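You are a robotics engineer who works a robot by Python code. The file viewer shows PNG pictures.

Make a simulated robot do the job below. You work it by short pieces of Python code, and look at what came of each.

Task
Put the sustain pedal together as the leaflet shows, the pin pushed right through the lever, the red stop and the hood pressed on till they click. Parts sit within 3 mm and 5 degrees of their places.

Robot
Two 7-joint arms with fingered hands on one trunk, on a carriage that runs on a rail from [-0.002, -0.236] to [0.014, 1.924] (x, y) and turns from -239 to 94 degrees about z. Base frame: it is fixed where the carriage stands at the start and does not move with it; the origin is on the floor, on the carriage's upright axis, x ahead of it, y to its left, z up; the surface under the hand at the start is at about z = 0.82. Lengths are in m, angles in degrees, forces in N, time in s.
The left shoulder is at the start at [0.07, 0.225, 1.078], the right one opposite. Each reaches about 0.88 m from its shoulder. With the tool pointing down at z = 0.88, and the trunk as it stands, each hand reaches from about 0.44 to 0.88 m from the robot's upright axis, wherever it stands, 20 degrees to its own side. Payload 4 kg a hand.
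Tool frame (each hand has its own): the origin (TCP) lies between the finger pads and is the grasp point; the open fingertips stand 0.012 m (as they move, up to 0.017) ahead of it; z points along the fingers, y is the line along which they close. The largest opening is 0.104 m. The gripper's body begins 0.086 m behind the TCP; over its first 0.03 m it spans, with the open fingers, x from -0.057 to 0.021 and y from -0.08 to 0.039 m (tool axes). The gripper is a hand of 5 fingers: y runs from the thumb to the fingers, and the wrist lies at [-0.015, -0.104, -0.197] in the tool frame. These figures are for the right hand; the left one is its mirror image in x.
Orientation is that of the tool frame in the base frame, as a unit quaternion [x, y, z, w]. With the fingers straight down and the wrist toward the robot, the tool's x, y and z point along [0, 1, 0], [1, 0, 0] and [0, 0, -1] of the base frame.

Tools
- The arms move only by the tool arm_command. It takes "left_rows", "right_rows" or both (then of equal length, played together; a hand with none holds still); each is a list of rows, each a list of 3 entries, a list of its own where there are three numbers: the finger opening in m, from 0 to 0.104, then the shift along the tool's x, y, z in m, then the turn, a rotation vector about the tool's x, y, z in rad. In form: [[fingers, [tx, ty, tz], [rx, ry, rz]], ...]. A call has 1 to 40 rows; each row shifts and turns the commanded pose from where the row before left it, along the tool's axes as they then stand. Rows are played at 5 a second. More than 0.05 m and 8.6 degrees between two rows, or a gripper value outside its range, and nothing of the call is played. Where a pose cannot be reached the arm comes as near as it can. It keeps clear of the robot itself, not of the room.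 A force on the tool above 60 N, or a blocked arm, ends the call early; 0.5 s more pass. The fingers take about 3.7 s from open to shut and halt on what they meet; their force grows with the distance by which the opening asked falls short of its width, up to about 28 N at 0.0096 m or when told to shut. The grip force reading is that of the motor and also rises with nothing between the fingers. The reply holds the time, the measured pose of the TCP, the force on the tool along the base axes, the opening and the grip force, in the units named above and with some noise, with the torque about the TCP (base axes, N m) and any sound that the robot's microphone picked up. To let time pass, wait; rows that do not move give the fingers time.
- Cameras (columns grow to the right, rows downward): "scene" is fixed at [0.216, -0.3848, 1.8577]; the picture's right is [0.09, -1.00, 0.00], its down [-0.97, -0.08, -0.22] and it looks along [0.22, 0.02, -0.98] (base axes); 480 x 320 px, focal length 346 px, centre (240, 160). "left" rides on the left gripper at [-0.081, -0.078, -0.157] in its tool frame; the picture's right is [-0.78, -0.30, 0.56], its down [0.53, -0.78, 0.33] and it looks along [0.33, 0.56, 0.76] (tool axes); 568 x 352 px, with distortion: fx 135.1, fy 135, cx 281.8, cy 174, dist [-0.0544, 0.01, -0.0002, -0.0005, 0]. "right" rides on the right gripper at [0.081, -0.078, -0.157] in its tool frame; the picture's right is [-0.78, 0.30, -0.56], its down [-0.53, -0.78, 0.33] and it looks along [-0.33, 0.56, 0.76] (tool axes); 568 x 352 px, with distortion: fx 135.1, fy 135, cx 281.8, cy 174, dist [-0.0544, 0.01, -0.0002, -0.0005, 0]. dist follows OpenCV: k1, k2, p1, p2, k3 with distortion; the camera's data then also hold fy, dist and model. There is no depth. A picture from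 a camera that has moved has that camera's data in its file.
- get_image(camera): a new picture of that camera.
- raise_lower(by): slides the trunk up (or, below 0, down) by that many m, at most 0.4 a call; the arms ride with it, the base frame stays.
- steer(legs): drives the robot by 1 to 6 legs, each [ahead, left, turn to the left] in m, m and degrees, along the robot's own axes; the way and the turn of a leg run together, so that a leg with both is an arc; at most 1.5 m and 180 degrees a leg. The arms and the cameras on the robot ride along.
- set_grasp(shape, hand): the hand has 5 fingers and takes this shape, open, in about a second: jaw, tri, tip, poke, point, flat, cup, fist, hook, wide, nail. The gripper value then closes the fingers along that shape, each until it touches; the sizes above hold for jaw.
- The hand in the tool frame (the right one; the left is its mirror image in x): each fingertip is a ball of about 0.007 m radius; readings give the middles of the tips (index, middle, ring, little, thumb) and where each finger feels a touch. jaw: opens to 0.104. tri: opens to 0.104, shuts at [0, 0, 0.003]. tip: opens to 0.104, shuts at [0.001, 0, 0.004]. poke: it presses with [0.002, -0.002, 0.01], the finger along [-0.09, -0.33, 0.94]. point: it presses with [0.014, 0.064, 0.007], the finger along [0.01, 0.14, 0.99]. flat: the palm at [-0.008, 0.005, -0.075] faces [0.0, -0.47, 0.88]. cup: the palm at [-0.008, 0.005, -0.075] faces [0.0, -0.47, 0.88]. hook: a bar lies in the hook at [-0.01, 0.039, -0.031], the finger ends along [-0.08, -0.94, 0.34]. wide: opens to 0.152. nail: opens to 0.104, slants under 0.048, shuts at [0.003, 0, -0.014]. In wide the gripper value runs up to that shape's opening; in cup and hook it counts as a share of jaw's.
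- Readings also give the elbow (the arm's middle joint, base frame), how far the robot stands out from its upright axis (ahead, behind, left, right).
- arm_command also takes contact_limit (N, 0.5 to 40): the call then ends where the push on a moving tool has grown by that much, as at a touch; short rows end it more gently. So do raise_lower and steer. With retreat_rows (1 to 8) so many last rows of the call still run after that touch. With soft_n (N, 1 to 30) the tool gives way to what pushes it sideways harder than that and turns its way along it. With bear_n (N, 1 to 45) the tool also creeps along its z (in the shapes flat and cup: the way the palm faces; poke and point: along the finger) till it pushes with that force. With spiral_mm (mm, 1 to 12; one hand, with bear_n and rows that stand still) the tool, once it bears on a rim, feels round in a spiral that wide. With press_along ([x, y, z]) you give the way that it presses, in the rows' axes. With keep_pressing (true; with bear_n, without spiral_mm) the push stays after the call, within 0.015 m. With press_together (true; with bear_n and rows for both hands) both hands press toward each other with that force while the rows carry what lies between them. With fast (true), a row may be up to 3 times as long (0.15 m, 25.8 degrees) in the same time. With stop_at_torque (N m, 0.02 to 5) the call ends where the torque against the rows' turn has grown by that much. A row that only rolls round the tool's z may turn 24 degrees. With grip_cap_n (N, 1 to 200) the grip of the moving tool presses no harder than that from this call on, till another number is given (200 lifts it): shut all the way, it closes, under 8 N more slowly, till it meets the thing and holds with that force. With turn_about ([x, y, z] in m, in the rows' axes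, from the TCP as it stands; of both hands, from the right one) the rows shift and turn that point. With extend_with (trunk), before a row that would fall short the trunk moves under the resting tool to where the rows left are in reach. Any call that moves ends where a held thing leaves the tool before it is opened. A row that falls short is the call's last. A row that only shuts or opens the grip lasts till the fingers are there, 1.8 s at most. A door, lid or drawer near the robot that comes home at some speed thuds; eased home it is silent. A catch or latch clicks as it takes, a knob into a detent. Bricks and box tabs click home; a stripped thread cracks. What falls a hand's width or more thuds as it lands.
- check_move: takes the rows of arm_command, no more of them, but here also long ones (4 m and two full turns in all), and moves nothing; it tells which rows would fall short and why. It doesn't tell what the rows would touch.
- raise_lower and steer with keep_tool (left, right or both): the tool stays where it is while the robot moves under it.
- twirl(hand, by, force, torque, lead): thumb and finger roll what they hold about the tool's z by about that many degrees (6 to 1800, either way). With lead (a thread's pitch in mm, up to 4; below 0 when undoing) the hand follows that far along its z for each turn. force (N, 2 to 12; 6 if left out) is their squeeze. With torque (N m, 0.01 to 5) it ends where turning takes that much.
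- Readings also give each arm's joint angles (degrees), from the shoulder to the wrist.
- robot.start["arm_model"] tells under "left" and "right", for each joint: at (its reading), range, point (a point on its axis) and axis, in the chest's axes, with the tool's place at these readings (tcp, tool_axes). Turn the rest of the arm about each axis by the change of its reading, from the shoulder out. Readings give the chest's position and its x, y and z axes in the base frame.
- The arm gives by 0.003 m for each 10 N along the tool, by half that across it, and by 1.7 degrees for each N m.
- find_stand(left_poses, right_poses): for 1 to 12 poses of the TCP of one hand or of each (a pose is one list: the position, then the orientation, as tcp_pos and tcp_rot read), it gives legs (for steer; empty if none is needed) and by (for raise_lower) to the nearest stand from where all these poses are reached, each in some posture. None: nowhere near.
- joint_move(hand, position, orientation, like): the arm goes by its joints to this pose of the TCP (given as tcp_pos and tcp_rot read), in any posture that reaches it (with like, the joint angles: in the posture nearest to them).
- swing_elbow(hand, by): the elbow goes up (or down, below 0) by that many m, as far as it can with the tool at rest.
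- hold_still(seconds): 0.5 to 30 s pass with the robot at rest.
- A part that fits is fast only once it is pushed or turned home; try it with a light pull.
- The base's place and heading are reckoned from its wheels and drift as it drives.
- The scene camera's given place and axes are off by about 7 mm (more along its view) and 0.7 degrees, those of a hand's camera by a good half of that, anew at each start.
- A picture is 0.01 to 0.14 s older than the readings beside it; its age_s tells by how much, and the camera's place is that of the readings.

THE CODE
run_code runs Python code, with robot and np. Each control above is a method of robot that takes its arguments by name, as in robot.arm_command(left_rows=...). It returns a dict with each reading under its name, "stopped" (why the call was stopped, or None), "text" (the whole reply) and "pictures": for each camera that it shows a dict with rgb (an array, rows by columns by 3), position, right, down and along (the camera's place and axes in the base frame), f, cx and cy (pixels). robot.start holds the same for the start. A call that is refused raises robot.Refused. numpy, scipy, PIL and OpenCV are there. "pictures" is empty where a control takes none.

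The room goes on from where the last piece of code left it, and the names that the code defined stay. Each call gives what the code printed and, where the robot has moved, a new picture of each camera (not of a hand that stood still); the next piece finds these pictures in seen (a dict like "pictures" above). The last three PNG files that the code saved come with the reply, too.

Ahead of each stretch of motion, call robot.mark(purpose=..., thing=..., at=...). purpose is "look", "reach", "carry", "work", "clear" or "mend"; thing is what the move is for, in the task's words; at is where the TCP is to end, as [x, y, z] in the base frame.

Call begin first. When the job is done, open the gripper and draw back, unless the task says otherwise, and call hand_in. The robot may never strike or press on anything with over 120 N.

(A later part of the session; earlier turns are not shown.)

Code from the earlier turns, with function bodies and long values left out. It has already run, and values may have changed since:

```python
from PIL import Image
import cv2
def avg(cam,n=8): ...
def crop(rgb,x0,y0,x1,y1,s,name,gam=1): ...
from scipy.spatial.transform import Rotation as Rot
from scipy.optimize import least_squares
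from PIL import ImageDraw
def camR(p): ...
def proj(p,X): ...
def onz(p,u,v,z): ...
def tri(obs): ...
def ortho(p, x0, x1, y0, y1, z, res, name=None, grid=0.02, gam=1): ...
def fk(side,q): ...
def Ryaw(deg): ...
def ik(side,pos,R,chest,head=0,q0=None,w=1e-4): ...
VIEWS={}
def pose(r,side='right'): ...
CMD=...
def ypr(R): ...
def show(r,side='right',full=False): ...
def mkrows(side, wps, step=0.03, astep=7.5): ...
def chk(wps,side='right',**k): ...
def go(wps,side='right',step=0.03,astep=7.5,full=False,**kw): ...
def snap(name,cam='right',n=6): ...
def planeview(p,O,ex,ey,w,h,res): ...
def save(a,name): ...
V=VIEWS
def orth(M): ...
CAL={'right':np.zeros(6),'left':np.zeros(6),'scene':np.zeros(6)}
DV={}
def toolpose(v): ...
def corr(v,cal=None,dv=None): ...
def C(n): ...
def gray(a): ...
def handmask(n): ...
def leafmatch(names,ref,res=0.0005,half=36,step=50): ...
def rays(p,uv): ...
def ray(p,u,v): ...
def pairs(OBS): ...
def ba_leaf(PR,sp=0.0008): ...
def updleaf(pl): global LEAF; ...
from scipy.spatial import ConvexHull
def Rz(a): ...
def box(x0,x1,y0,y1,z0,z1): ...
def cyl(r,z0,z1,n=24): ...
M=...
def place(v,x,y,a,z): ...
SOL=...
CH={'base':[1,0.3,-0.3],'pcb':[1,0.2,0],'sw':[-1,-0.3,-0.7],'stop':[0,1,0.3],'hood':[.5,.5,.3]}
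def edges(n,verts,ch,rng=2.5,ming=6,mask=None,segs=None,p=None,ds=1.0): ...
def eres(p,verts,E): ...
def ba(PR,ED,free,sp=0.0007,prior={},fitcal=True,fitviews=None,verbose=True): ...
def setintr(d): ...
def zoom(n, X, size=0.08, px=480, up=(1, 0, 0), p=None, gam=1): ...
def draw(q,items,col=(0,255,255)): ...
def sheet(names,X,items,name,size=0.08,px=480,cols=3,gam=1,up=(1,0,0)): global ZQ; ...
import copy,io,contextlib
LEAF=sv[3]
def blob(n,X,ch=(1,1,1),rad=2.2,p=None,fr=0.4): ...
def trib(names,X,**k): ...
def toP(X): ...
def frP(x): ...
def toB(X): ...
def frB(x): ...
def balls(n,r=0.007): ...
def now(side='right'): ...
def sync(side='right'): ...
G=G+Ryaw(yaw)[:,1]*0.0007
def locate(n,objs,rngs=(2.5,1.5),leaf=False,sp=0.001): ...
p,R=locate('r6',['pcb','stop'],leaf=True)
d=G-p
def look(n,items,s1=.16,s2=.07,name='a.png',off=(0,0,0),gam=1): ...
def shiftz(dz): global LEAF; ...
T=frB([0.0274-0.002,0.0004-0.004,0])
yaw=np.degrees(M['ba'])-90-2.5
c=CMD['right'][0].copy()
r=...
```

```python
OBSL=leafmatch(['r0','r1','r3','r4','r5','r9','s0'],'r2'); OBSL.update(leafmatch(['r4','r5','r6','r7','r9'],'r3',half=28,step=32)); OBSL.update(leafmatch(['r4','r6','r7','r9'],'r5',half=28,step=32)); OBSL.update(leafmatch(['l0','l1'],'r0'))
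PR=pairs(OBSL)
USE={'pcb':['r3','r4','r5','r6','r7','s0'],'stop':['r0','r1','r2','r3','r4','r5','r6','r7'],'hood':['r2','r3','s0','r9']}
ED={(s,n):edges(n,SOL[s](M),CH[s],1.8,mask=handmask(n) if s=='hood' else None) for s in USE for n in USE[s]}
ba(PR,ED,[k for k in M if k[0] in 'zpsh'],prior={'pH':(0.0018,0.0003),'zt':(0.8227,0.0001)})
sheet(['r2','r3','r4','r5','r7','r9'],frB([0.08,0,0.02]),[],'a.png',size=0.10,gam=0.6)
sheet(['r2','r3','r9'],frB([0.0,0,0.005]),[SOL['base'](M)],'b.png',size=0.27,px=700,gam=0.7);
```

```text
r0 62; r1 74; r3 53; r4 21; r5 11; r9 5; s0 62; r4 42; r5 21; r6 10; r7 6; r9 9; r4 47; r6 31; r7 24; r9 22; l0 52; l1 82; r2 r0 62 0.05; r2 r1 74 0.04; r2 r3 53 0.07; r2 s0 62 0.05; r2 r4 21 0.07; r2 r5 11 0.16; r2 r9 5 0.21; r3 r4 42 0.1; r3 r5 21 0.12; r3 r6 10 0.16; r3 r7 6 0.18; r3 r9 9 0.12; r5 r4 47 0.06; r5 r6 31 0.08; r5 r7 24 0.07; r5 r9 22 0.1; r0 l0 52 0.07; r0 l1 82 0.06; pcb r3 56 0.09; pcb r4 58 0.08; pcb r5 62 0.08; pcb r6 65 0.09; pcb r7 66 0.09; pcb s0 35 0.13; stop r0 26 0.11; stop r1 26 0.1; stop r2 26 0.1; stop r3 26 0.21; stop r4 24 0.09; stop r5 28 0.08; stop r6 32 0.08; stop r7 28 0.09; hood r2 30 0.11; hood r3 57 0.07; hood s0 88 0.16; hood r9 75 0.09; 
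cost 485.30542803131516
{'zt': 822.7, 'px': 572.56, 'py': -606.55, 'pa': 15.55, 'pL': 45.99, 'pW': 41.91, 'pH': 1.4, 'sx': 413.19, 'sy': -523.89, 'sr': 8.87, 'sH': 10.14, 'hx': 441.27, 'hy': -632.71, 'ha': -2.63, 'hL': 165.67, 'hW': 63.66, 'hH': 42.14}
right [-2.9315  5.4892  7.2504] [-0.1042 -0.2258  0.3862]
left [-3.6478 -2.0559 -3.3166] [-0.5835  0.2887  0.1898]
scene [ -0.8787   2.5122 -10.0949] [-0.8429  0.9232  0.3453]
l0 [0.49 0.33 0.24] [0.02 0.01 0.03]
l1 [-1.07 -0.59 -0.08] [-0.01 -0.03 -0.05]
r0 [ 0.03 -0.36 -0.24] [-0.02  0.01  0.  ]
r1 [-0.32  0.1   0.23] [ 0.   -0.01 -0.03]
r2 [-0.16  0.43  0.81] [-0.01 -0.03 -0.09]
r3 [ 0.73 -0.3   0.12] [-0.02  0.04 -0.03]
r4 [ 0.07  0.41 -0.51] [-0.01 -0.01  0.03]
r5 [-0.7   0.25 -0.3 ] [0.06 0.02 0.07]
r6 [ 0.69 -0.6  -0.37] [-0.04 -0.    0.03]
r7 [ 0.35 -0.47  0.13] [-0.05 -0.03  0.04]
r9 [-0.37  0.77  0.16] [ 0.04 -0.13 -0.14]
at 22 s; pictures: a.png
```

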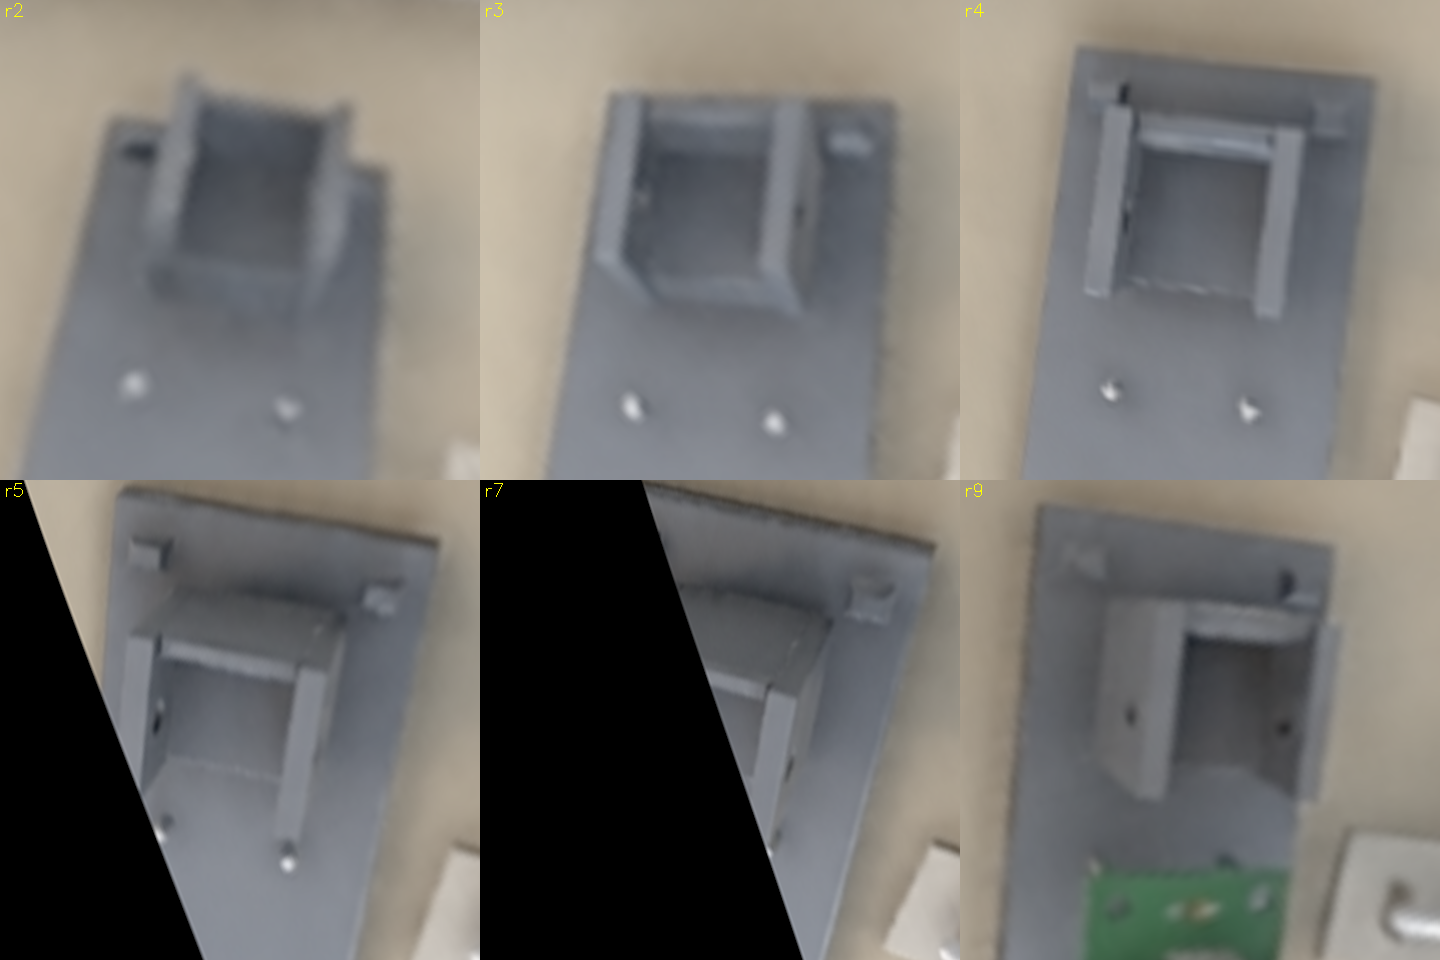

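```python
Z=sheet(['r2','r3','r4','r5','r7','r9'],frB([0.08,0,0.02]),[],'a.png',size=0.10,gam=0.6)
def pick(Z,pts,px=480,cols=3):
    X,e=tri([(Z[int(v//px)*cols+int(u//px)],u%px,v%px) for u,v in pts]); return X,np.round(np.abs(e).max(),1)
for nm,pts in dict(RfrontOut=[(783,270),(1281,318),(298,842),(1318,800)],RbackOut=[(805,103),(1304,131),(328,672),(795,698),(1342,627)],LfrontOut=[(597,258),(1086,292),(1138,797)],LfrontIn=[(620,262),(1111,296),(1163,798)],LbackIn=[(643,96),(1131,108),(157,638),(1186,604)],
    cornerR=[(388,170),(896,102),(1377,79),(440,547),(934,553),(1336,546)],cornerL=[(110,117),(611,93),(1078,46),(119,497),(1043,504)],seatL=[(1130,281),(168,756)],backwallLin=[(1138,140),(160,660),(1185,630)]).items():
    X,e=pick(Z,pts); print(nm,toB(X)*1000,e)
PEG=[]
for h,ns in(([.044,.015],['r2','r3','r4']),([.044,-.015],['r2','r3','r4','r5']),([.010,.015],['r2','r3','r4']),([-.028,0],['r2','r3'])):
    X,e=trib(ns,frB(h+[.015 if h[0]>0 else .018]),rad=6 if h[0]>0 else 9,fr=0.5); print('peg',toB(X)*1000,e); PEG.append(X)
X,e=tri([(C('r2'),192.7,234),(C('r3'),28.5,292)]); X,e=trib(['r2','r3'],X,rad=11,fr=0.5); print(toB(X)*1000,e); PEG.append(X)
def orthoB(n,x0,x1,y0,y1,z,res,gam=0.7):
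    xs=np.arange(x0,x1,res); ys=np.arange(y1,y0,-res); X,Y=np.meshgrid(xs,ys); p=C(n)
    uv=proj(p,frB(np.stack([X,Y,np.full_like(X,z)],-1))).astype(np.float32)
    a=cv2.remap(p['rgb'].astype(np.float32),uv[...,0],uv[...,1],cv2.INTER_CUBIC); im=Image.fromarray((255*(np.clip(a,0,255)/255)**gam).astype(np.uint8)); d=ImageDraw.Draw(im,'RGBA')
    for x in np.arange(np.ceil(x0/.01)*.01,x1,.01): c=(x-x0)/res; d.line([(c,0),(c,im.height)],fill=(0,255,255,50)); d.text((c+1,0),'%d'%round(x*1000),fill=(255,0,0,255))
    for y in np.arange(np.ceil(y0/.01)*.01,y1,.01): c=(y1-y)/res; d.line([(0,c),(im.width,c)],fill=(0,255,255,50)); d.text((0,c),'%d'%round(y*1000),fill=(255,0,0,255))
    return np.array(im)
save(np.concatenate([orthoB(n,-.13,.13,-.042,.042,0.005,0.0002) for n in('r2','r3','r9')]),'b.png')
```

```text
RfrontOut [ 67.8179 -17.9672  42.1543] 5.9
RbackOut [102.2206 -18.1081  41.5719] 3.6
LfrontOut [67.9462 18.5095 41.034 ] 2.1
LfrontIn [67.7052 13.7568 40.7972] 2.7
LbackIn [102.9399  13.979   41.4579] 5.1
cornerR [119.5981 -33.3942   6.0045] 2.4
cornerL [119.4066  33.6419   6.4403] 3.7
seatL [69.8359 13.3172 23.169 ] 1.6
backwallLin [98.2003 12.7128 40.1654] 5.7
peg [44.6761 15.6787 14.0218] [array([-0.02,  0.16]), array([ 0.07, -0.3 ]), array([0.1, 0.1])]
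peg [ 44.5623 -14.3729  14.6048] [array([-0.16,  0.16]), array([ 0.34, -0.46]), array([0.08, 0.3 ]), array([ 0.09, -0.06])]
peg [10.3291 15.7461 13.9147] [array([-0.02, -0.09]), array([0.11, 0.18]), array([-0.19,  0.1 ])]
peg [-27.9659   0.4478  17.8184] [array([-0.1 , -0.28]), array([0.06, 0.42])]
[-84.8709   0.7291  12.8631] [array([-0.01, -0.03]), array([-0.01,  0.06])]
at 22 s; pictures: a.png, b.png
```

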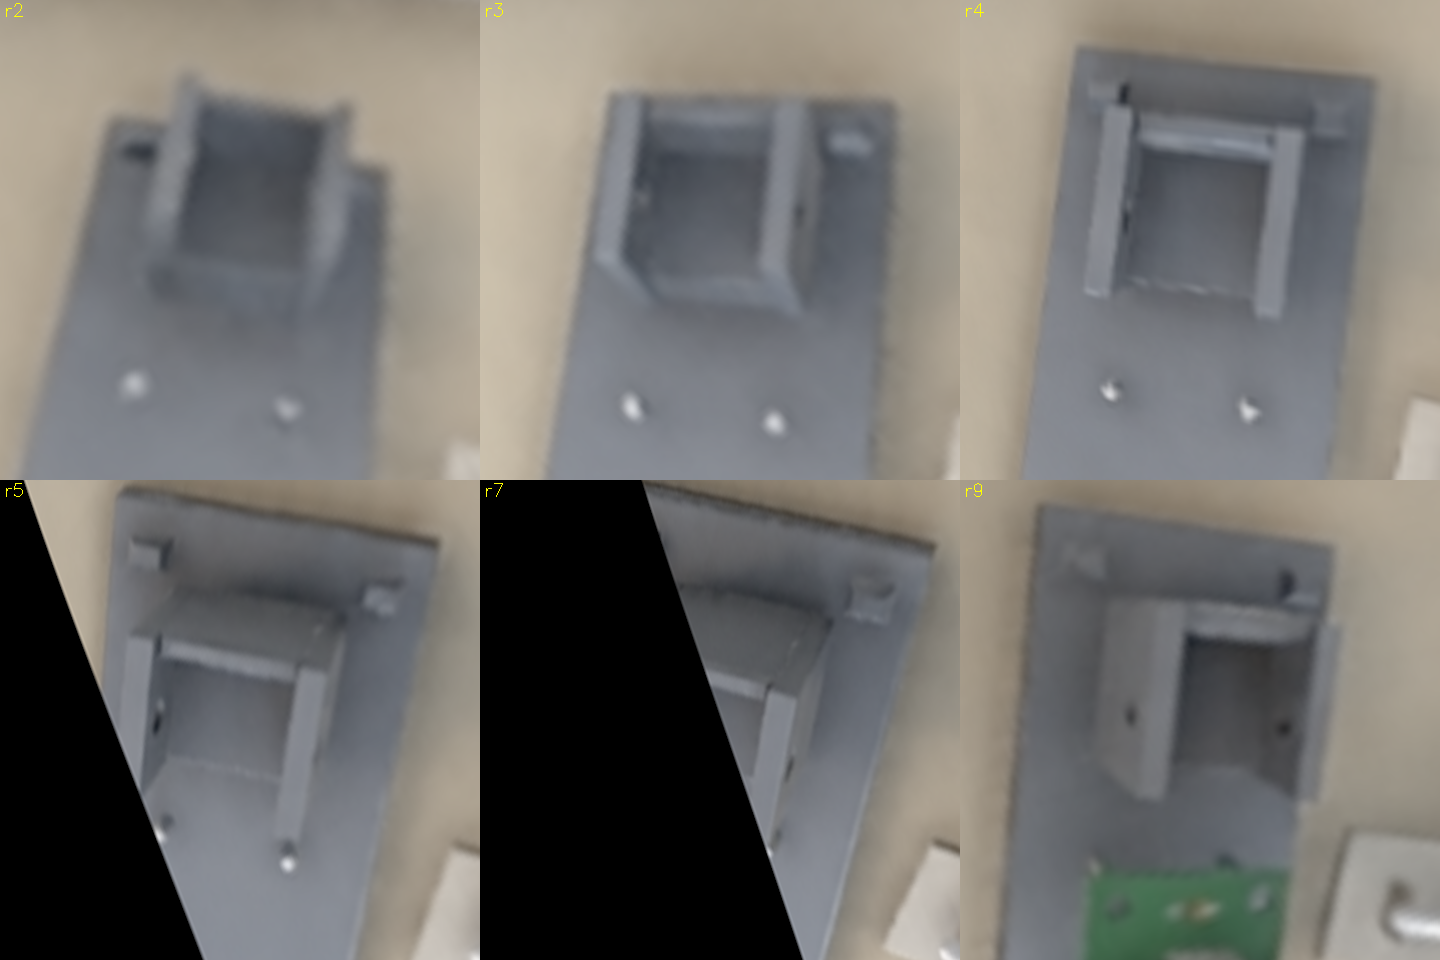

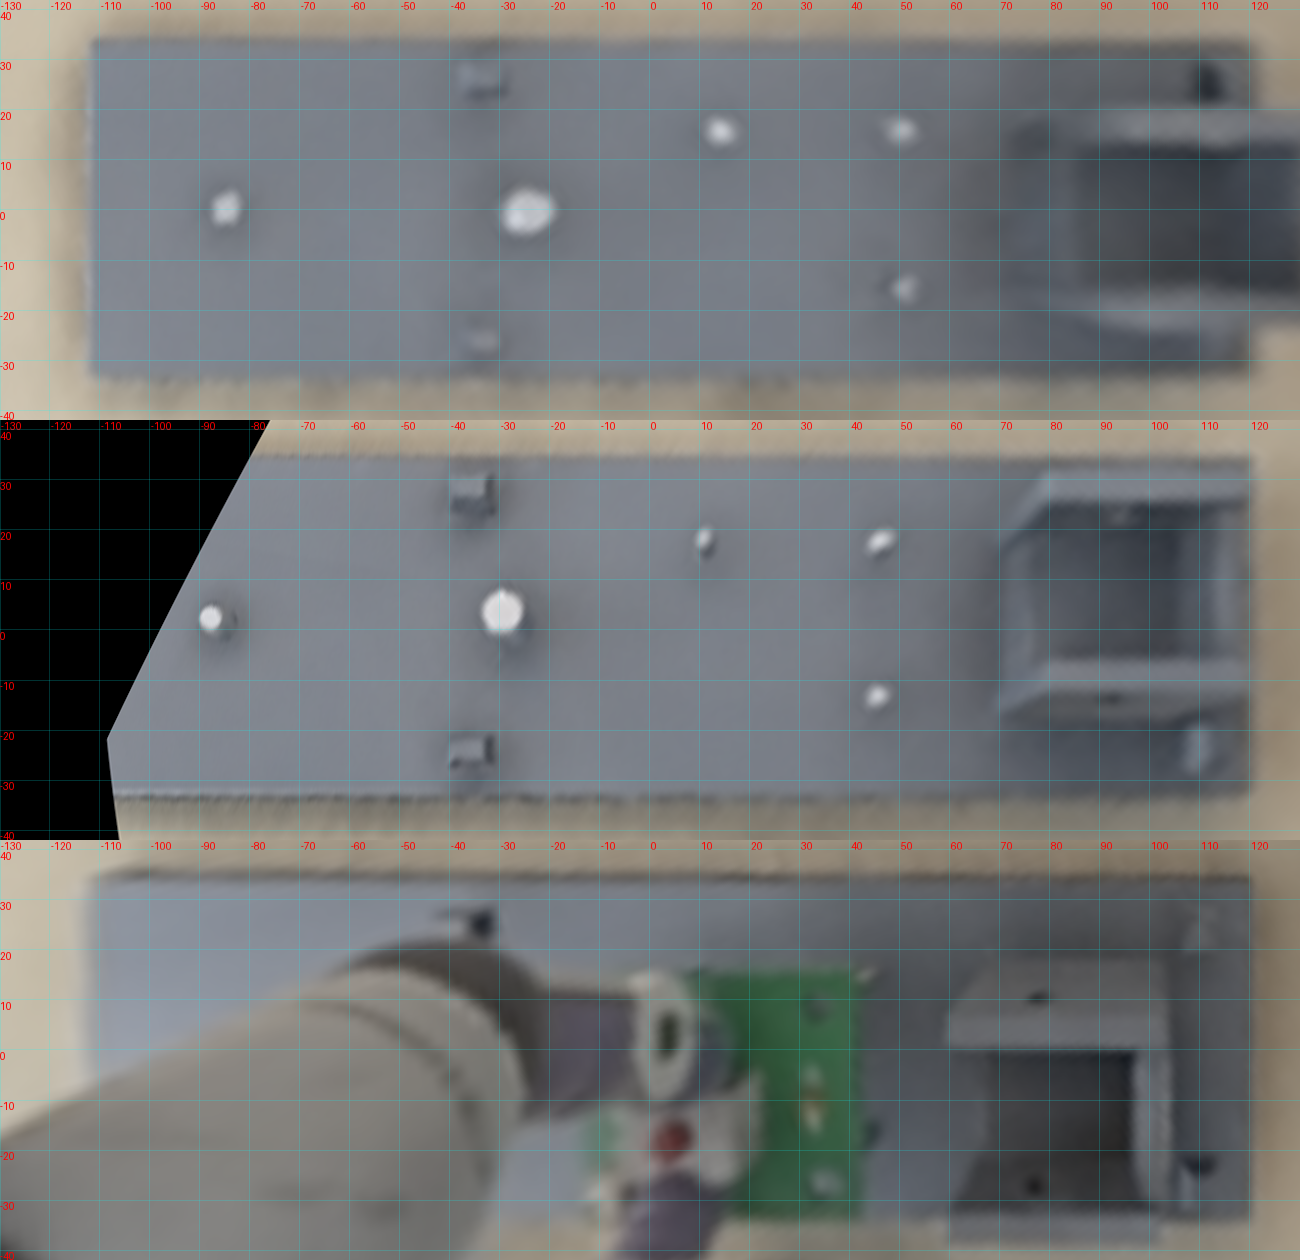

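```python
o=frB([0,0.0005,0]); M['bx'],M['by']=o[:2]; M.update(bx0=-0.1125,bx1=0.1195,bH=0.0055,bW=0.068,cx0=0.068,cx1=0.1025,cy0=0.0134,cy1=0.0183,cH=0.0415)
def PB(m,v): return place(v,m['bx'],m['by'],m['ba'],m['zt'])
SOL['base']=lambda m:PB(m,box(m['bx0'],m['bx1'],-m['bW']/2,m['bW']/2,0,m['bH']))
SOL['chL']=lambda m:PB(m,box(m['cx0'],m['cx1'],m['cy0'],m['cy1'],m['bH'],m['cH']))
SOL['chR']=lambda m:PB(m,box(m['cx0'],m['cx1'],-m['cy1'],-m['cy0'],m['bH'],m['cH']))
def pegs(): return [frB(cyl(0.0017,0.0055,0.015,12)+[x,y,0]) for x,y in((.0444,.015),(.0444,-.015),(.0104,.015))]
def basei(): return [SOL[s](M) for s in('base','chL','chR')]
PV=box(-.023,.023,-.021,.021,0,0.0016); SV=box(-.011,.007,-.009,.005,0.0016,0.0122)
HO=np.array([[.017,.015,.001],[.017,-.015,.001],[-.017,.015,.001]])
def held(p,x,v):
    # x: pose in a tool-fixed upright frame (x=tool x, y=-tool y, z=up)
    w=np.asarray(v)@Rot.from_rotvec(x[3:]).as_matrix().T+x[:3]
    return (w*[1,-1,-1])@p['Rt'].T+p['tcp']
DV['r8']=DV['r7'].copy(); print(V['r8']['position'],V['r7']['position'])
locate('r8',['stop'],leaf=True)
def maskpoly(q,p,poly):
    uv=proj(p,p['position']+rays(q,np.array(poly,float))); m=np.ones((352,568),np.uint8); cv2.fillPoly(m,[np.round(uv).astype(np.int32)],0); return m
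for n in('r8','r9'):
  for st in (0.002,0.04):
    p=C(n); x=np.array([0.002,0.006,M['zt']-C('r8')['tcp'][2],0,0,0.045]); z0=x[2]
    mk=maskpoly(zoom(n,p['tcp'],.16,700,up=p['Rt'][:,1]),p,[(300,200),(300,520),(600,520),(600,200)])
    for rng in(2.5,1.2,1):
        E=edges(n,held(p,x,PV),[1,0,0],rng,mask=mk,ming=8)
        hs=[blob(n,held(p,x,h),ch=(1,0,0),rad=2.5) for h in HO[:2]]
        bt=blob(n,held(p,x,[-.002,-.002,.0145]),ch=(1,-1,0),rad=3) 
        fn=lambda x:np.r_[eres(p,held(p,x,PV),E)/0.2,(proj(p,held(p,x,HO[:2]))-hs).ravel()/0.15,(x[2]-z0)/0.0007,x[3:5]/st]
        s=least_squares(fn,x,loss='soft_l1',x_scale=0.001); x=s.x
    print(n,len(E),x[:3]*1000,np.degrees(x[3:]),s.cost,hs,bt,proj(p,held(p,x,[-.002,-.002,.0145])))
XH=x
X,e=trib(['r3','r4','r5','r6','r7'],frP([-.002,-.002,.014]),ch=(1,-1,0),rad=3); print('button',toP(X)*1000,e)
look('r9',[held(p,x,PV),held(p,x,SV)]+list(held(p,x,HO))+pegs()+basei(),s2=.1,gam=0.8,off=(0.02,0,0.01))
```

```text
[ 0.6276 -0.5129  0.9921] [ 0.6275 -0.5131  0.9918]
r8 2; r8 1; r8 2; r8 1; r8 dv [ 0.46 -0.25 -0.13] [-0.   -0.    0.14] tcp [ 0.5711 -0.6102  0.835 ] [-73.73   0.22  -0.26] read [0.5715, -0.6109, 0.8338] cmd [ 0.5715 -0.6109  0.8345]
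r8 36 [  2.5378   3.657  -13.8075] [0.0115 0.0027 2.6933] 54.456991892620344 [array([252.9334, 206.4343]), array([265.9305, 188.1818])] [279.4435 200.7144] [279.7316 200.6125]
r8 35 [  2.8145   4.1131 -12.7045] [1.2048 0.5584 2.325 ] 52.98509397928601 [array([253.0071, 206.4768]), array([265.9305, 188.1818])] [279.4435 200.7144] [279.8972 200.4349]
r9 29 [  3.5618   3.5744 -14.793 ] [0.0077 0.011  2.6969] 13.62566062893072 [array([257.4872, 208.5585]), array([265.2331, 188.2364])] [279.1281 200.4913] [278.7409 200.3368]
r9 28 [  3.9158   4.28   -12.7418] [1.503  2.6397 2.0481] 11.662086760877152 [array([257.4872, 208.5585]), array([265.2331, 188.2364])] [279.1281 200.4913] [278.9129 199.9386]
button [-2.1958 -2.0658 12.3326] [array([-0.02,  0.04]), array([ 0.03, -0.1 ]), array([-0.05, -0.06]), array([0.18, 0.08]), array([-0.14,  0.07])]
at 22 s; pictures: a.png
```

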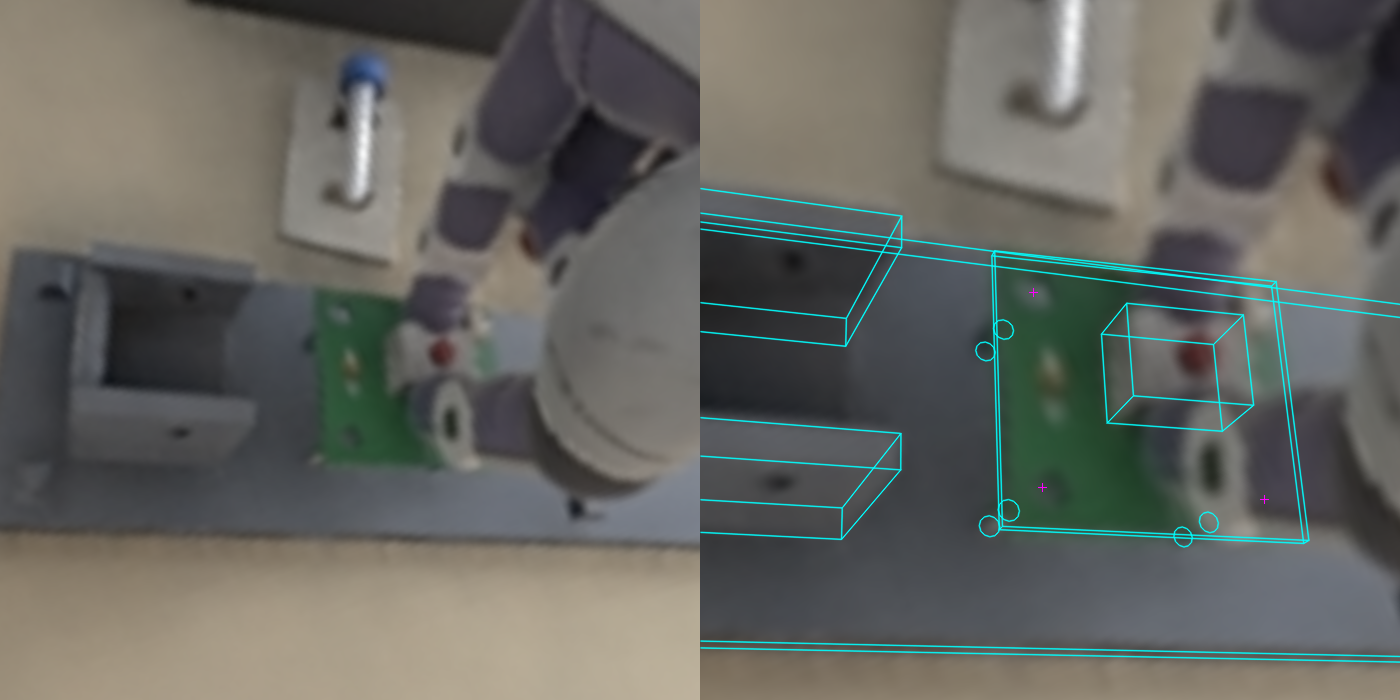

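```python
BT=np.array([-.0022,-.002,.0123])
def fitpcb(n,x,st=0.04,usehole=True):
    p=C(n); z0=-0.0125
    mk=maskpoly(zoom(n,p['tcp'],.16,700,up=p['Rt'][:,1]),p,[(300,200),(300,520),(600,520),(600,200)])
    for rng in(2,1.2,1):
        E=edges(n,held(p,x,PV),[1,-.7,0.3],rng,mask=mk,ming=6)
        hs=[blob(n,held(p,x,h),ch=(1,-.7,.3),rad=2.3) for h in HO[:2]]
        bt=blob(n,held(p,x,BT),ch=(1,-1,0),rad=3) 
        fn=lambda x:np.r_[eres(p,held(p,x,PV),E)/0.4,(proj(p,held(p,x,HO[:2]))-hs).ravel()/(0.12 if usehole else 10),(proj(p,held(p,x,BT))-bt)/.12,(x[2]-z0)/0.0007,x[3:5]/st]
        s=least_squares(fn,x,loss='soft_l1',x_scale=0.001); x=s.x
    print(n,len(E),x[:3]*1000,np.degrees(x[3:]),round(s.cost,1),hs,bt); return x
for n in('r8','r9'):
    for st in(0.002,0.04):
        x=fitpcb(n,XH,st); 
        if n=='r9': print(toB(held(C(n),x,HO))*1000)
XH=x;p=C('r9'); print(p['tcp'],ypr(p['Rt']))
look('r9',[held(p,x,PV),held(p,x,SV)]+list(held(p,x,HO))+pegs(),s1=.07,s2=.07,gam=0.7,off=(0.01,0,0.01))
```

```text
r8 36 [  2.8908   3.9295 -12.6961] [0.0199 0.0098 3.2256] 5.6 [array([258.6922, 208.3406]), array([265.9663, 188.1745])] [279.4435 200.7144]
r8 36 [  2.9725   4.2229 -12.1629] [1.1865 0.6525 2.7709] 4.6 [array([258.6922, 208.3406]), array([265.9663, 188.1745])] [279.4435 200.7144]
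r9 35 [  3.8598   4.2389 -12.6648] [0.0202 0.0128 3.9994] 10.3 [array([258.0689, 208.6272]), array([265.302 , 188.1987])] [279.1281 200.4913]
[[ 45.5736  17.6902  34.8263]
 [ 46.4201 -12.2976  34.9281]
 [ 11.588   16.7317  35.08  ]]
r9 35 [  3.8822   4.5121 -12.0878] [1.3751 1.3055 3.2888] 8.6 [array([258.0689, 208.6272]), array([265.302 , 188.1987])] [279.1281 200.4913]
[[ 45.8241  17.734   35.3931]
 [ 46.2854 -12.2559  34.7693]
 [ 11.843   17.1907  36.3887]]
[ 0.4863 -0.4697  0.8694] [-99.39  -0.24  -0.4 ]
at 22 s; pictures: a.png
```

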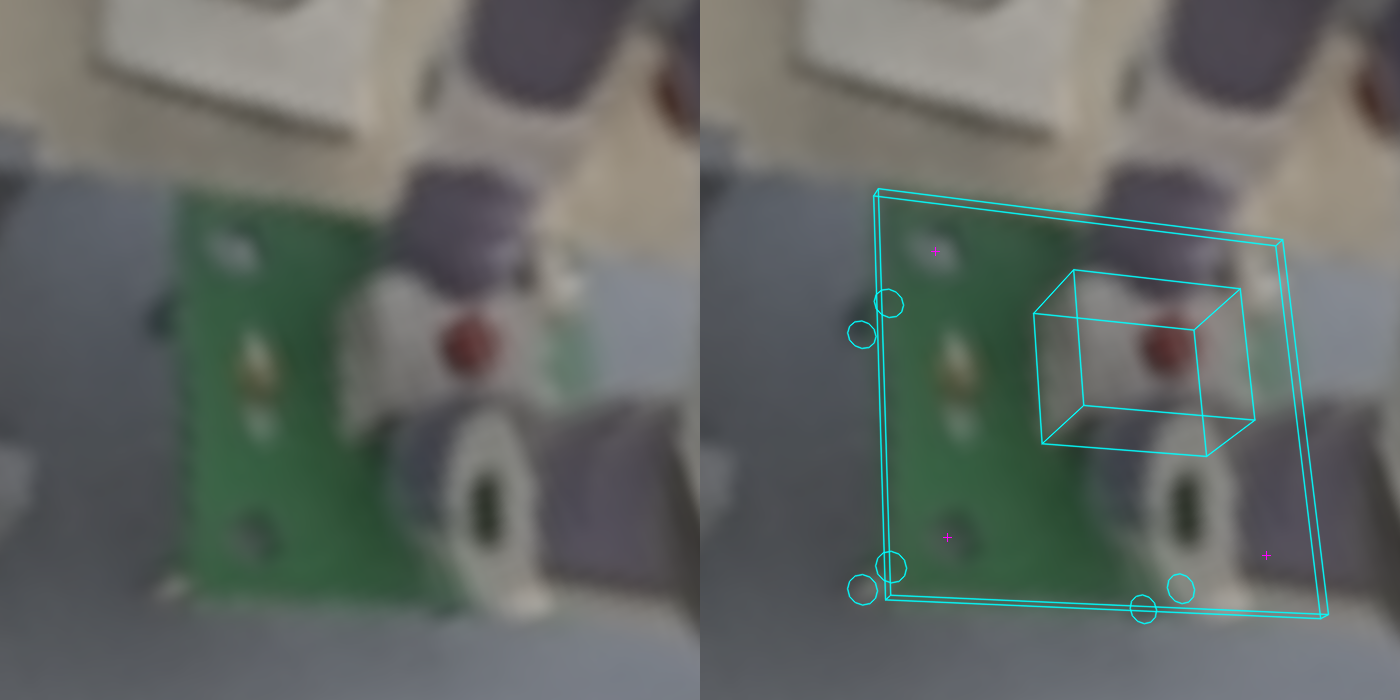

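```python
M['bH']=0.0065
TOP=[(1,3),(3,7),(7,5),(5,1)]
def topsegs(p,v,far=False):
    c=(v-p['position'])@camR(p).T; xy=c[:,:2]/np.maximum(c[:,2:],1e-3); idx=np.array([1,3,5,7]); h=idx[ConvexHull(xy[idx]).vertices]
    sg=list(zip(h,np.roll(h,-1)))
    if far:
        m=v.mean(0); sg=[(i,j) for i,j in sg if ((v[i]+v[j])/2-m)[:2]@(p['position']-(v[i]+v[j])/2)[:2]<0]
    return sg
def baseE(n,rng=1.5,parts=('base','chL','chR'),mask=None):
    p=C(n); E={}; mk=handmask(n) if mask is None else mask
    for s in parts:
        v=SOL[s](M); E[s,n]=edges(n,v,[1,0.3,-0.3] if s=='base' else [-.33]*3,rng,ming=15 if s=='base' else 5,mask=mk,segs=topsegs(p,v,s=='base'))
    return E
EB={}
for n in('r2','r3','r4','r5','r6','r7','r9'): EB.update(baseE(n,2,parts=('base',) if n=='r2' else ('base','chL','chR')))
ba(PR,{**ED,**EB},[k for k in M if k[0] in 'zpsh']+['by','ba','bx0','bx1','bH','bW','cx0','cx1','cy0','cy1','cH'],prior={'pH':(0.0018,0.0003),'zt':(0.8227,0.0001)})
PEG=[]
for h,ns,rad in(([.044,.015,.015],['r2','r3','r4'],6),([.044,-.015,.015],['r2','r3','r4','r5'],6),([.010,.015,.015],['r2','r3','r4'],6),([-.028,0,.018],['r2','r3'],9),([-.085,0,.013],['r2','r3'],11)):
    X,e=trib(ns,frB(h),rad=rad,fr=0.5); print('peg',toB(X)*1000); PEG.append(toB(X))
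XH=fitpcb('r9',XH,0.025); print(toB(held(C('r9'),XH,HO))*1000)
```

```text
r2 r0 62 0.06; r2 r1 74 0.04; r2 r3 53 0.07; r2 s0 62 0.05; r2 r4 21 0.08; r2 r5 11 0.15; r2 r9 5 0.24; r3 r4 42 0.11; r3 r5 21 0.12; r3 r6 10 0.15; r3 r7 6 0.2; r3 r9 9 0.17; r5 r4 47 0.06; r5 r6 31 0.1; r5 r7 24 0.08; r5 r9 22 0.09; r0 l0 52 0.07; r0 l1 82 0.06; pcb r3 56 0.1; pcb r4 58 0.09; pcb r5 62 0.08; pcb r6 65 0.08; pcb r7 66 0.09; pcb s0 35 0.11; stop r0 26 0.12; stop r1 26 0.09; stop r2 26 0.13; stop r3 26 0.17; stop r4 24 0.11; stop r5 28 0.06; stop r6 32 0.09; stop r7 28 0.1; hood r2 30 0.1; hood r3 57 0.08; hood s0 88 0.16; hood r9 75 0.11; base r2 122 0.15; base r3 60 0.11; chL r3 33 0.22; chR r3 30 0.04; base r4 75 0.09; chL r4 58 0.09; chR r4 48 0.07; base r5 15 0.11; chL r5 35 0.16; chR r5 50 0.07; base r6 5 1.68; chR r6 58 0.07; chR r7 46 0.11; base r9 43 0.08; chL r9 42 0.14; chR r9 19 0.07; 
cost 699.185546630506
{'zt': 822.7, 'px': 572.79, 'py': -606.74, 'pa': 15.49, 'pL': 45.9, 'pW': 41.84, 'pH': 1.6, 'sx': 413.48, 'sy': -523.96, 'sr': 8.88, 'sH': 10.08, 'hx': 441.35, 'hy': -632.7, 'ha': -2.73, 'hL': 165.63, 'hW': 63.63, 'hH': 42.22, 'by': -464.8, 'ba': -7.16, 'bx0': -111.3, 'bx1': 120.24, 'bH': 6.98, 'bW': 68.03, 'cx0': 67.84, 'cx1': 102.97, 'cy0': 13.45, 'cy1': 18.5, 'cH': 43.04}
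right [-3.0092  5.6994  7.0255] [-0.1359 -0.1807  0.4283]
left [-4.1684 -1.8514 -3.6359] [-0.6402  0.3248  0.2521]
scene [ -1.6413   2.7407 -10.596 ] [-0.8431  0.8522  0.279 ]
l0 [0.49 0.38 0.28] [0.02 0.01 0.03]
l1 [-1.25 -0.69 -0.12] [-0.01 -0.02 -0.05]
r0 [-0.   -0.44 -0.34] [-0.03  0.01 -0.01]
r1 [-0.28  0.14  0.18] [-0.01 -0.02 -0.05]
r2 [-0.16  0.56  0.82] [-0.04 -0.03 -0.15]
r3 [ 0.68 -0.42  0.14] [-0.04  0.04 -0.05]
r4 [ 0.05  0.41 -0.58] [-0.   -0.01  0.02]
r5 [-0.58  0.22 -0.44] [ 0.08 -0.    0.11]
r6 [ 0.79 -0.55 -0.4 ] [-0.03 -0.03  0.04]
r7 [ 0.51 -0.46  0.03] [-0.04 -0.03  0.04]
r9 [-0.58  0.88  0.73] [ 0.29 -0.21 -0.02]
peg [45.015  15.308  14.2453]
peg [ 44.9528 -14.814   14.7615]
peg [10.6697 15.3329 14.0953]
peg [-27.6156   0.0203  17.9304]
peg [-84.5522   0.2372  12.9142]
r9 35 [  3.8245   4.1403 -12.1609] [1.0839 0.9789 3.3961] 9.0 [array([258.0689, 208.6272]), array([265.302 , 188.1987])] [279.1281 200.4913]
[[ 45.426   17.6782  36.0118]
 [ 46.0869 -12.3085  35.4111]
 [ 11.4434  16.9137  36.7858]]
at 22 s; pictures: none, as the robot has not moved
```

```python
PG=np.array([[.0449,.0151,0],[.0449,-.0149,0],[.0109,.0151,0]])
def pegs(): return [frB(cyl(0.0017,0.007,0.0148,12)+g) for g in PG]
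def pcberr(n,x):
    h=toB(held(C(n),x,HO)); a=h[:,:2]-h[:,:2].mean(0); b=PG[:,:2]-PG[:,:2].mean(0)
    ang=np.arctan2((a[:,0]*b[:,1]-a[:,1]*b[:,0]).sum(),(a*b).sum())
    t=toB(C(n)['tcp']); t2=(t-h.mean(0))@Rz(ang).T+PG.mean(0); d=t2-t; d[2]=0
    print('holes',np.round(h*1000,1).tolist(),'shift',d*1000,'ang',np.degrees(ang)); return Rz(M['ba'])@d,ang
d,ang=pcberr('r9',XH)
c,R,_=CMD['right']
r=go([(c+d+[0,0,-0.010],Rz(ang)@R,0.0,2),(c+d+[0,0,-0.017],None,0.0,2)])
def locB(n,extra=('hood',),leaf=True,parts=('base','chL','chR'),mask=None,sp=0.0008):
    f=io.StringIO()
    with contextlib.redirect_stdout(f):
      for rng in(2.2,1.4):
        E=baseE(n,rng,parts,mask); E.update({(s,n):edges(n,SOL[s](M),CH[s],rng,mask=handmask(n)) for s in extra})
        pr=pairs({**leafmatch([n],'r5',half=28,step=32),**leafmatch([n],'r3',half=28,step=32)}) if leaf else {}
        ba(pr,E,[],fitcal=False,fitviews=[n],verbose=True,sp=sp)
    print(f.getvalue().split('\n')[-5][-260:])
    p=C(n); print(n,'dv',np.round(DV[n][:3]*1000,2),np.round(np.degrees(DV[n][3:]),2),'tcp',p['tcp'],ypr(p['Rt']),'read',VIEWS[n]['read']['right_tcp_pos'],'cmd',VIEWS[n]['cmd'][0]); return p
snap('r10'); p=locB('r10'); x=fitpcb('r10',XH,0.025); pcberr('r10',XH); pcberr('r10',x)
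look('r10',[held(p,x,PV)]+list(held(p,x,HO))+pegs()+basei(),s1=.07,s2=.12,gam=0.7,off=(0.02,0,0.01))
```

```text
holes [[45.4, 17.7, 36.0], [46.1, -12.3, 35.4], [11.4, 16.9, 36.8]] shift [-0.9527 -2.1145  0.    ] ang -1.27643101834894
t 23.6 stop None | pos [ 0.4854 -0.4723  0.8505] ypr [-100.9    -0.27   -0.43] F [0.9, 0.3, -0.8] T [0.02, 0.03, -0.01] w 0.0119 gf 12.8
   q [17.1, 15.7, 7.4, 88.3, -25.7, -105.7, 81.3] elbow [0.1856, -0.3206, 0.9707] {'right_touch': [[0.002, 0.0046, 0.0036], None, None, None, [0.0024, -0.0087, 0.003]], "right joints allow a turn about the tool's z of": [120.0, -270.0]}
r10 12; r10 5; r5 r10 12 0.12; r3 r10 5 0.12; base r10 48 0.1; chL r10 42 0.09; chR r10 21 0.07; hood r10 81 0.09; 
r10 dv [-0.41  0.95  0.51] [ 0.17 -0.32  0.11] tcp [ 0.4855 -0.4713  0.8516] [-100.72    0.03   -0.3 ] read [0.4854, -0.4723, 0.8505] cmd [ 0.4852 -0.474   0.851 ]
r10 24 [  4.5164   3.117  -12.4056] [-3.1688  0.595   1.4322] 70.0 [array([254.6316, 211.9915]), array([265.9226, 186.7839])] [278.1387 200.2856]
holes [[45.5, 15.4, 17.7], [45.4, -14.6, 17.1], [11.5, 15.5, 18.4]] shift [-0.5772 -0.363   0.    ] ang 0.16638994189788836
holes [[46.6, 13.8, 16.4], [45.5, -16.1, 18.0], [12.7, 15.1, 16.9]] shift [-1.1     0.4813  0.    ] ang 2.1040810358581763
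at 24 s; pictures: scene, right, a.png
```

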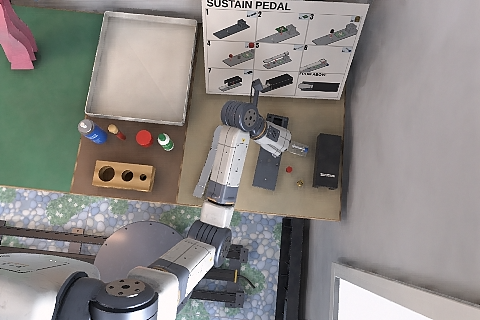

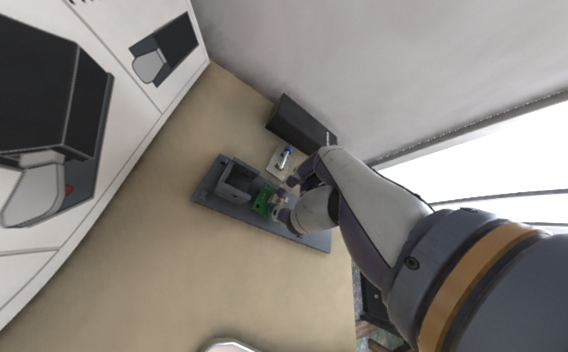

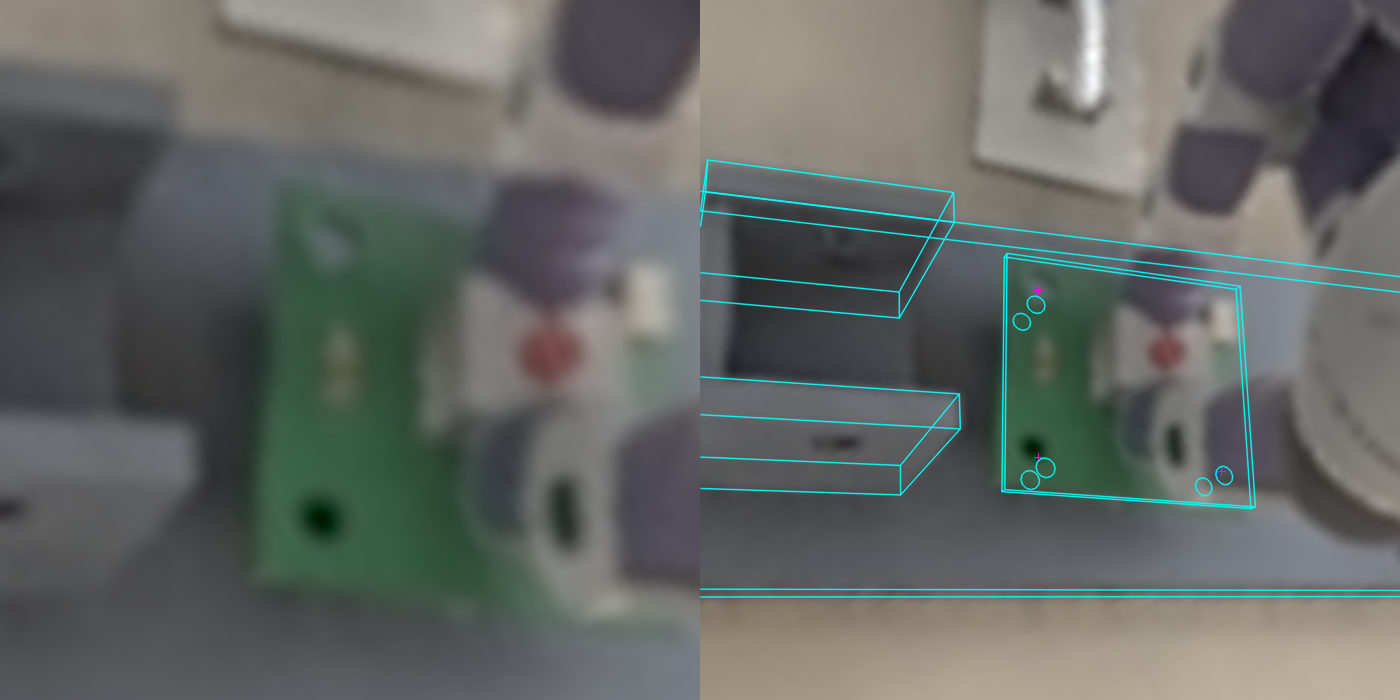

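```python
def fitpcb(n,x,st=0.04,chs=((1,-.7,.3),(1,-.7,.3)),sz=0.0007):
    p=C(n); z0=-0.0125
    mk=maskpoly(zoom(n,p['tcp'],.16,700,up=p['Rt'][:,1]),p,[(300,200),(300,520),(600,520),(600,200)])
    for rng in(2,1.5,1.2):
        E=edges(n,held(p,x,PV),[.6,-1,0.5],rng,mask=mk,ming=5)
        hs=[blob(n,held(p,x,h),ch=c,rad=2.5) for h,c in zip(HO[:2],chs)]
        bt=blob(n,held(p,x,BT),ch=(1,-1,0),rad=3) 
        fn=lambda x:np.r_[eres(p,held(p,x,PV),E)/0.4,(proj(p,held(p,x,HO[:2]))-hs).ravel()/0.15,(proj(p,held(p,x,BT))-bt)/.12,(x[2]-z0)/sz,x[3:5]/st]
        s=least_squares(fn,x,loss='soft_l1',x_scale=0.001); x=s.x
    print(n,len(E),x[:3]*1000,np.degrees(x[3:]),round(s.cost,1),hs,bt); return x
for st,sz in((0.002,.0007),(0.06,.0007),(0.06,.003)):
    x=fitpcb('r9',XH,st,sz=sz)
    x=fitpcb('r10',XH,st,chs=((-1,-1,-1),(1,-.7,.3)),sz=sz); pcberr('r10',x)
print(V['r9']['read']['right_fingertips'],V['r10']['read']['right_fingertips'])
ims=[]
for n in('r8','r9','r10'):
    p=C(n); ims.append(draw(zoom(n,p['tcp']+p['Rt']@[0.003,0,0.005],.07,500,up=p['Rt'][:,1],gam=.7),[held(p,x,PV),held(p,x,SV)]+list(held(p,x,HO))))
save(np.concatenate(ims,1),'a.png')
```

```text
r9 37 [  3.6901   3.8902 -12.4394] [0.017  0.0075 4.4431] 8.4 [array([258.068 , 208.6256]), array([265.2808, 188.185 ])] [279.1281 200.4913]
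r10 37 [  5.1058   3.6903 -12.0992] [ 0.0032 -0.0068 -2.354 ] 5.0 [array([257.3837, 205.6934]), array([265.9184, 186.7837])] [278.1387 200.2856]
holes [[48.2, 13.1, 17.7], [45.1, -16.7, 17.7], [14.4, 16.6, 17.9]] shift [-1.4472 -0.3666  0.    ] ang 5.915435887925885
r9 37 [  3.817    4.2669 -11.741 ] [1.3919 0.6486 3.8867] 7.4 [array([258.068 , 208.6256]), array([265.2808, 188.185 ])] [279.1281 200.4913]
r10 37 [  5.3054   3.8171 -12.1007] [ 0.7    -1.4441 -2.3544] 4.5 [array([257.3837, 205.6934]), array([265.9184, 186.7837])] [278.1387 200.2856]
holes [[48.4, 13.2, 18.3], [45.3, -16.6, 17.9], [14.5, 16.7, 17.6]] shift [-1.6144 -0.4883  0.    ] ang 5.920496904807442
r9 37 [ 4.6475  5.475  -9.2496] [3.2457 0.5913 3.161 ] 5.5 [array([258.068 , 208.6256]), array([265.2808, 188.185 ])] [279.1281 200.4913]
r10 37 [  5.5207   4.1407 -11.4351] [ 1.047  -1.2139 -2.5684] 4.2 [array([257.3837, 205.6934]), array([265.9184, 186.7837])] [278.1387 200.2856]
holes [[48.6, 13.4, 19.0], [45.4, -16.4, 18.4], [14.8, 17.1, 18.5]] shift [-1.8082 -0.8331  0.    ] ang 6.133095026526479
[[0.0025, 0.0102, 0.0026], [-0.0077, -0.0016, -0.0577], [-0.0266, -0.0044, -0.0649], [-0.0372, -0.0052, -0.0698], [0.0013, -0.0142, 0.002]] [[0.0025, 0.0102, 0.0026], [-0.0077, -0.0016, -0.0577], [-0.0266, -0.0044, -0.0649], [-0.0372, -0.0052, -0.0698], [0.0031, -0.0137, 0.0031]]
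at 24 s; pictures: a.png
```

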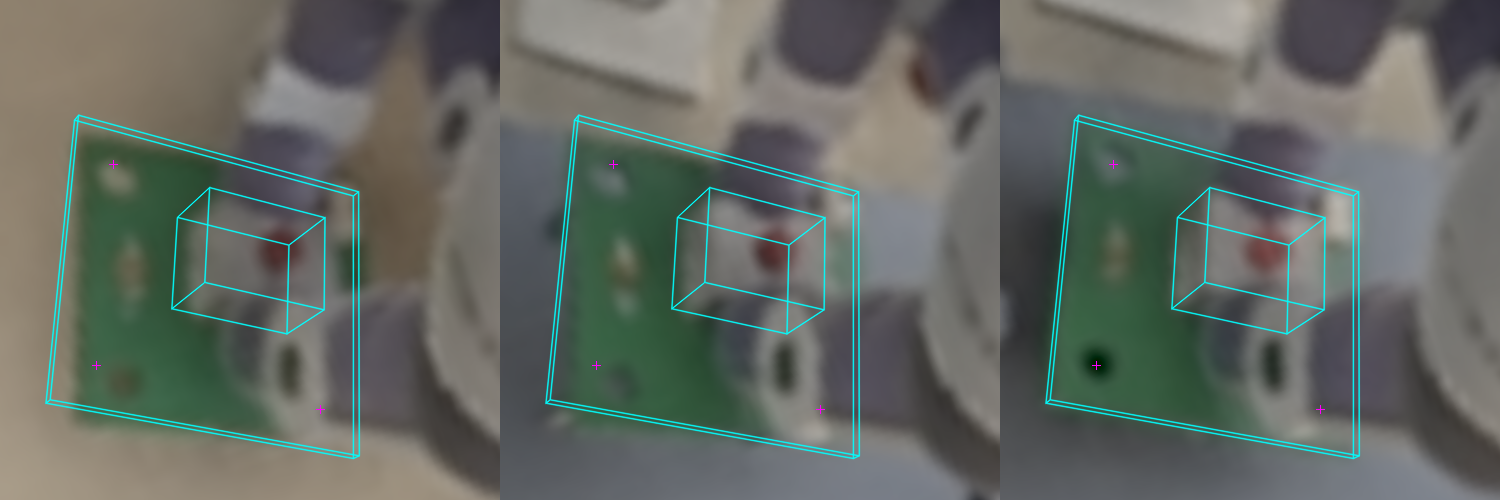

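```python
XH=fitpcb('r10',XH,0.02,chs=((-1,-1,-1),(1,-.7,.3))); d,ang=pcberr('r10',XH)
c,R,_=CMD['right']
r=go([(c+d+[0,0,-0.001],Rz(ang)@R,0.0,1)]); print(r['right_fingertips'])
snap('r11'); p=locB('r11'); pcberr('r11',XH); x=fitpcb('r11',XH,0.02,chs=((-1,-1,-1),(1,-.7,.3)));  pcberr('r11',x)
look('r11',[held(p,XH,PV)]+list(held(p,XH,HO))+pegs()+basei(),s1=.07,s2=.1,gam=0.7,off=(0.02,0,0.01))
```

```text
r10 37 [  5.1783   3.736  -12.1011] [ 0.2547 -0.5372 -2.3528] 4.8 [array([257.3837, 205.6934]), array([265.9184, 186.7837])] [278.1387 200.2856]
holes [[48.2, 13.1, 17.9], [45.2, -16.7, 17.8], [14.4, 16.7, 17.8]] shift [-1.5086 -0.4105  0.    ] ang 5.914890470363729
t 24.2 stop None | pos [ 0.4841 -0.4736  0.8515] ypr [-94.81  -0.23   0.01] F [0.6, -0.1, 0.0] T [0.0, 0.02, -0.01] w 0.0115 gf 12.1
   q [14.5, 16.8, 7.2, 91.4, -23.3, -102.9, 77.4] elbow [0.1724, -0.3257, 0.9674] {'right_touch': [[0.0023, 0.0052, 0.0024], None, None, None, [0.0012, -0.0096, 0.0031]], "right joints allow a turn about the tool's z of": [130.0, -260.0]}
[[0.0025, 0.0102, 0.0026], [-0.0077, -0.0016, -0.0577], [-0.0266, -0.0044, -0.0649], [-0.0372, -0.0052, -0.0698], [0.0015, -0.0138, 0.0029]]
r11 17; r11 7; r5 r11 17 0.11; r3 r11 7 0.15; base r11 54 0.08; chL r11 44 0.08; chR r11 20 0.07; hood r11 69 0.1; 
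r11 dv [0.28 0.21 0.37] [ 0.16 -0.2   0.09] tcp [ 0.4836 -0.4726  0.8518] [-94.68   0.06   0.14] read [0.4841, -0.4736, 0.8515] cmd [ 0.4836 -0.4742  0.85  ]
holes [[44.7, 14.0, 18.3], [44.8, -16.0, 18.1], [10.8, 13.9, 17.9]] shift [0.1088 1.1328 0.    ] ang -0.12290623804317147
r11 35 [  5.029    3.8499 -11.9043] [-0.0358 -0.1702 -0.9323] 3.3 [array([257.3634, 206.4199]), array([265.7105, 187.0166])] [278.205  200.2858]
holes [[44.2, 14.5, 18.3], [45.0, -15.4, 18.3], [10.2, 13.6, 18.1]] shift [0.157  1.1425 0.    ] ang -1.5440613345121252
at 24 s; pictures: scene, right, a.png
```

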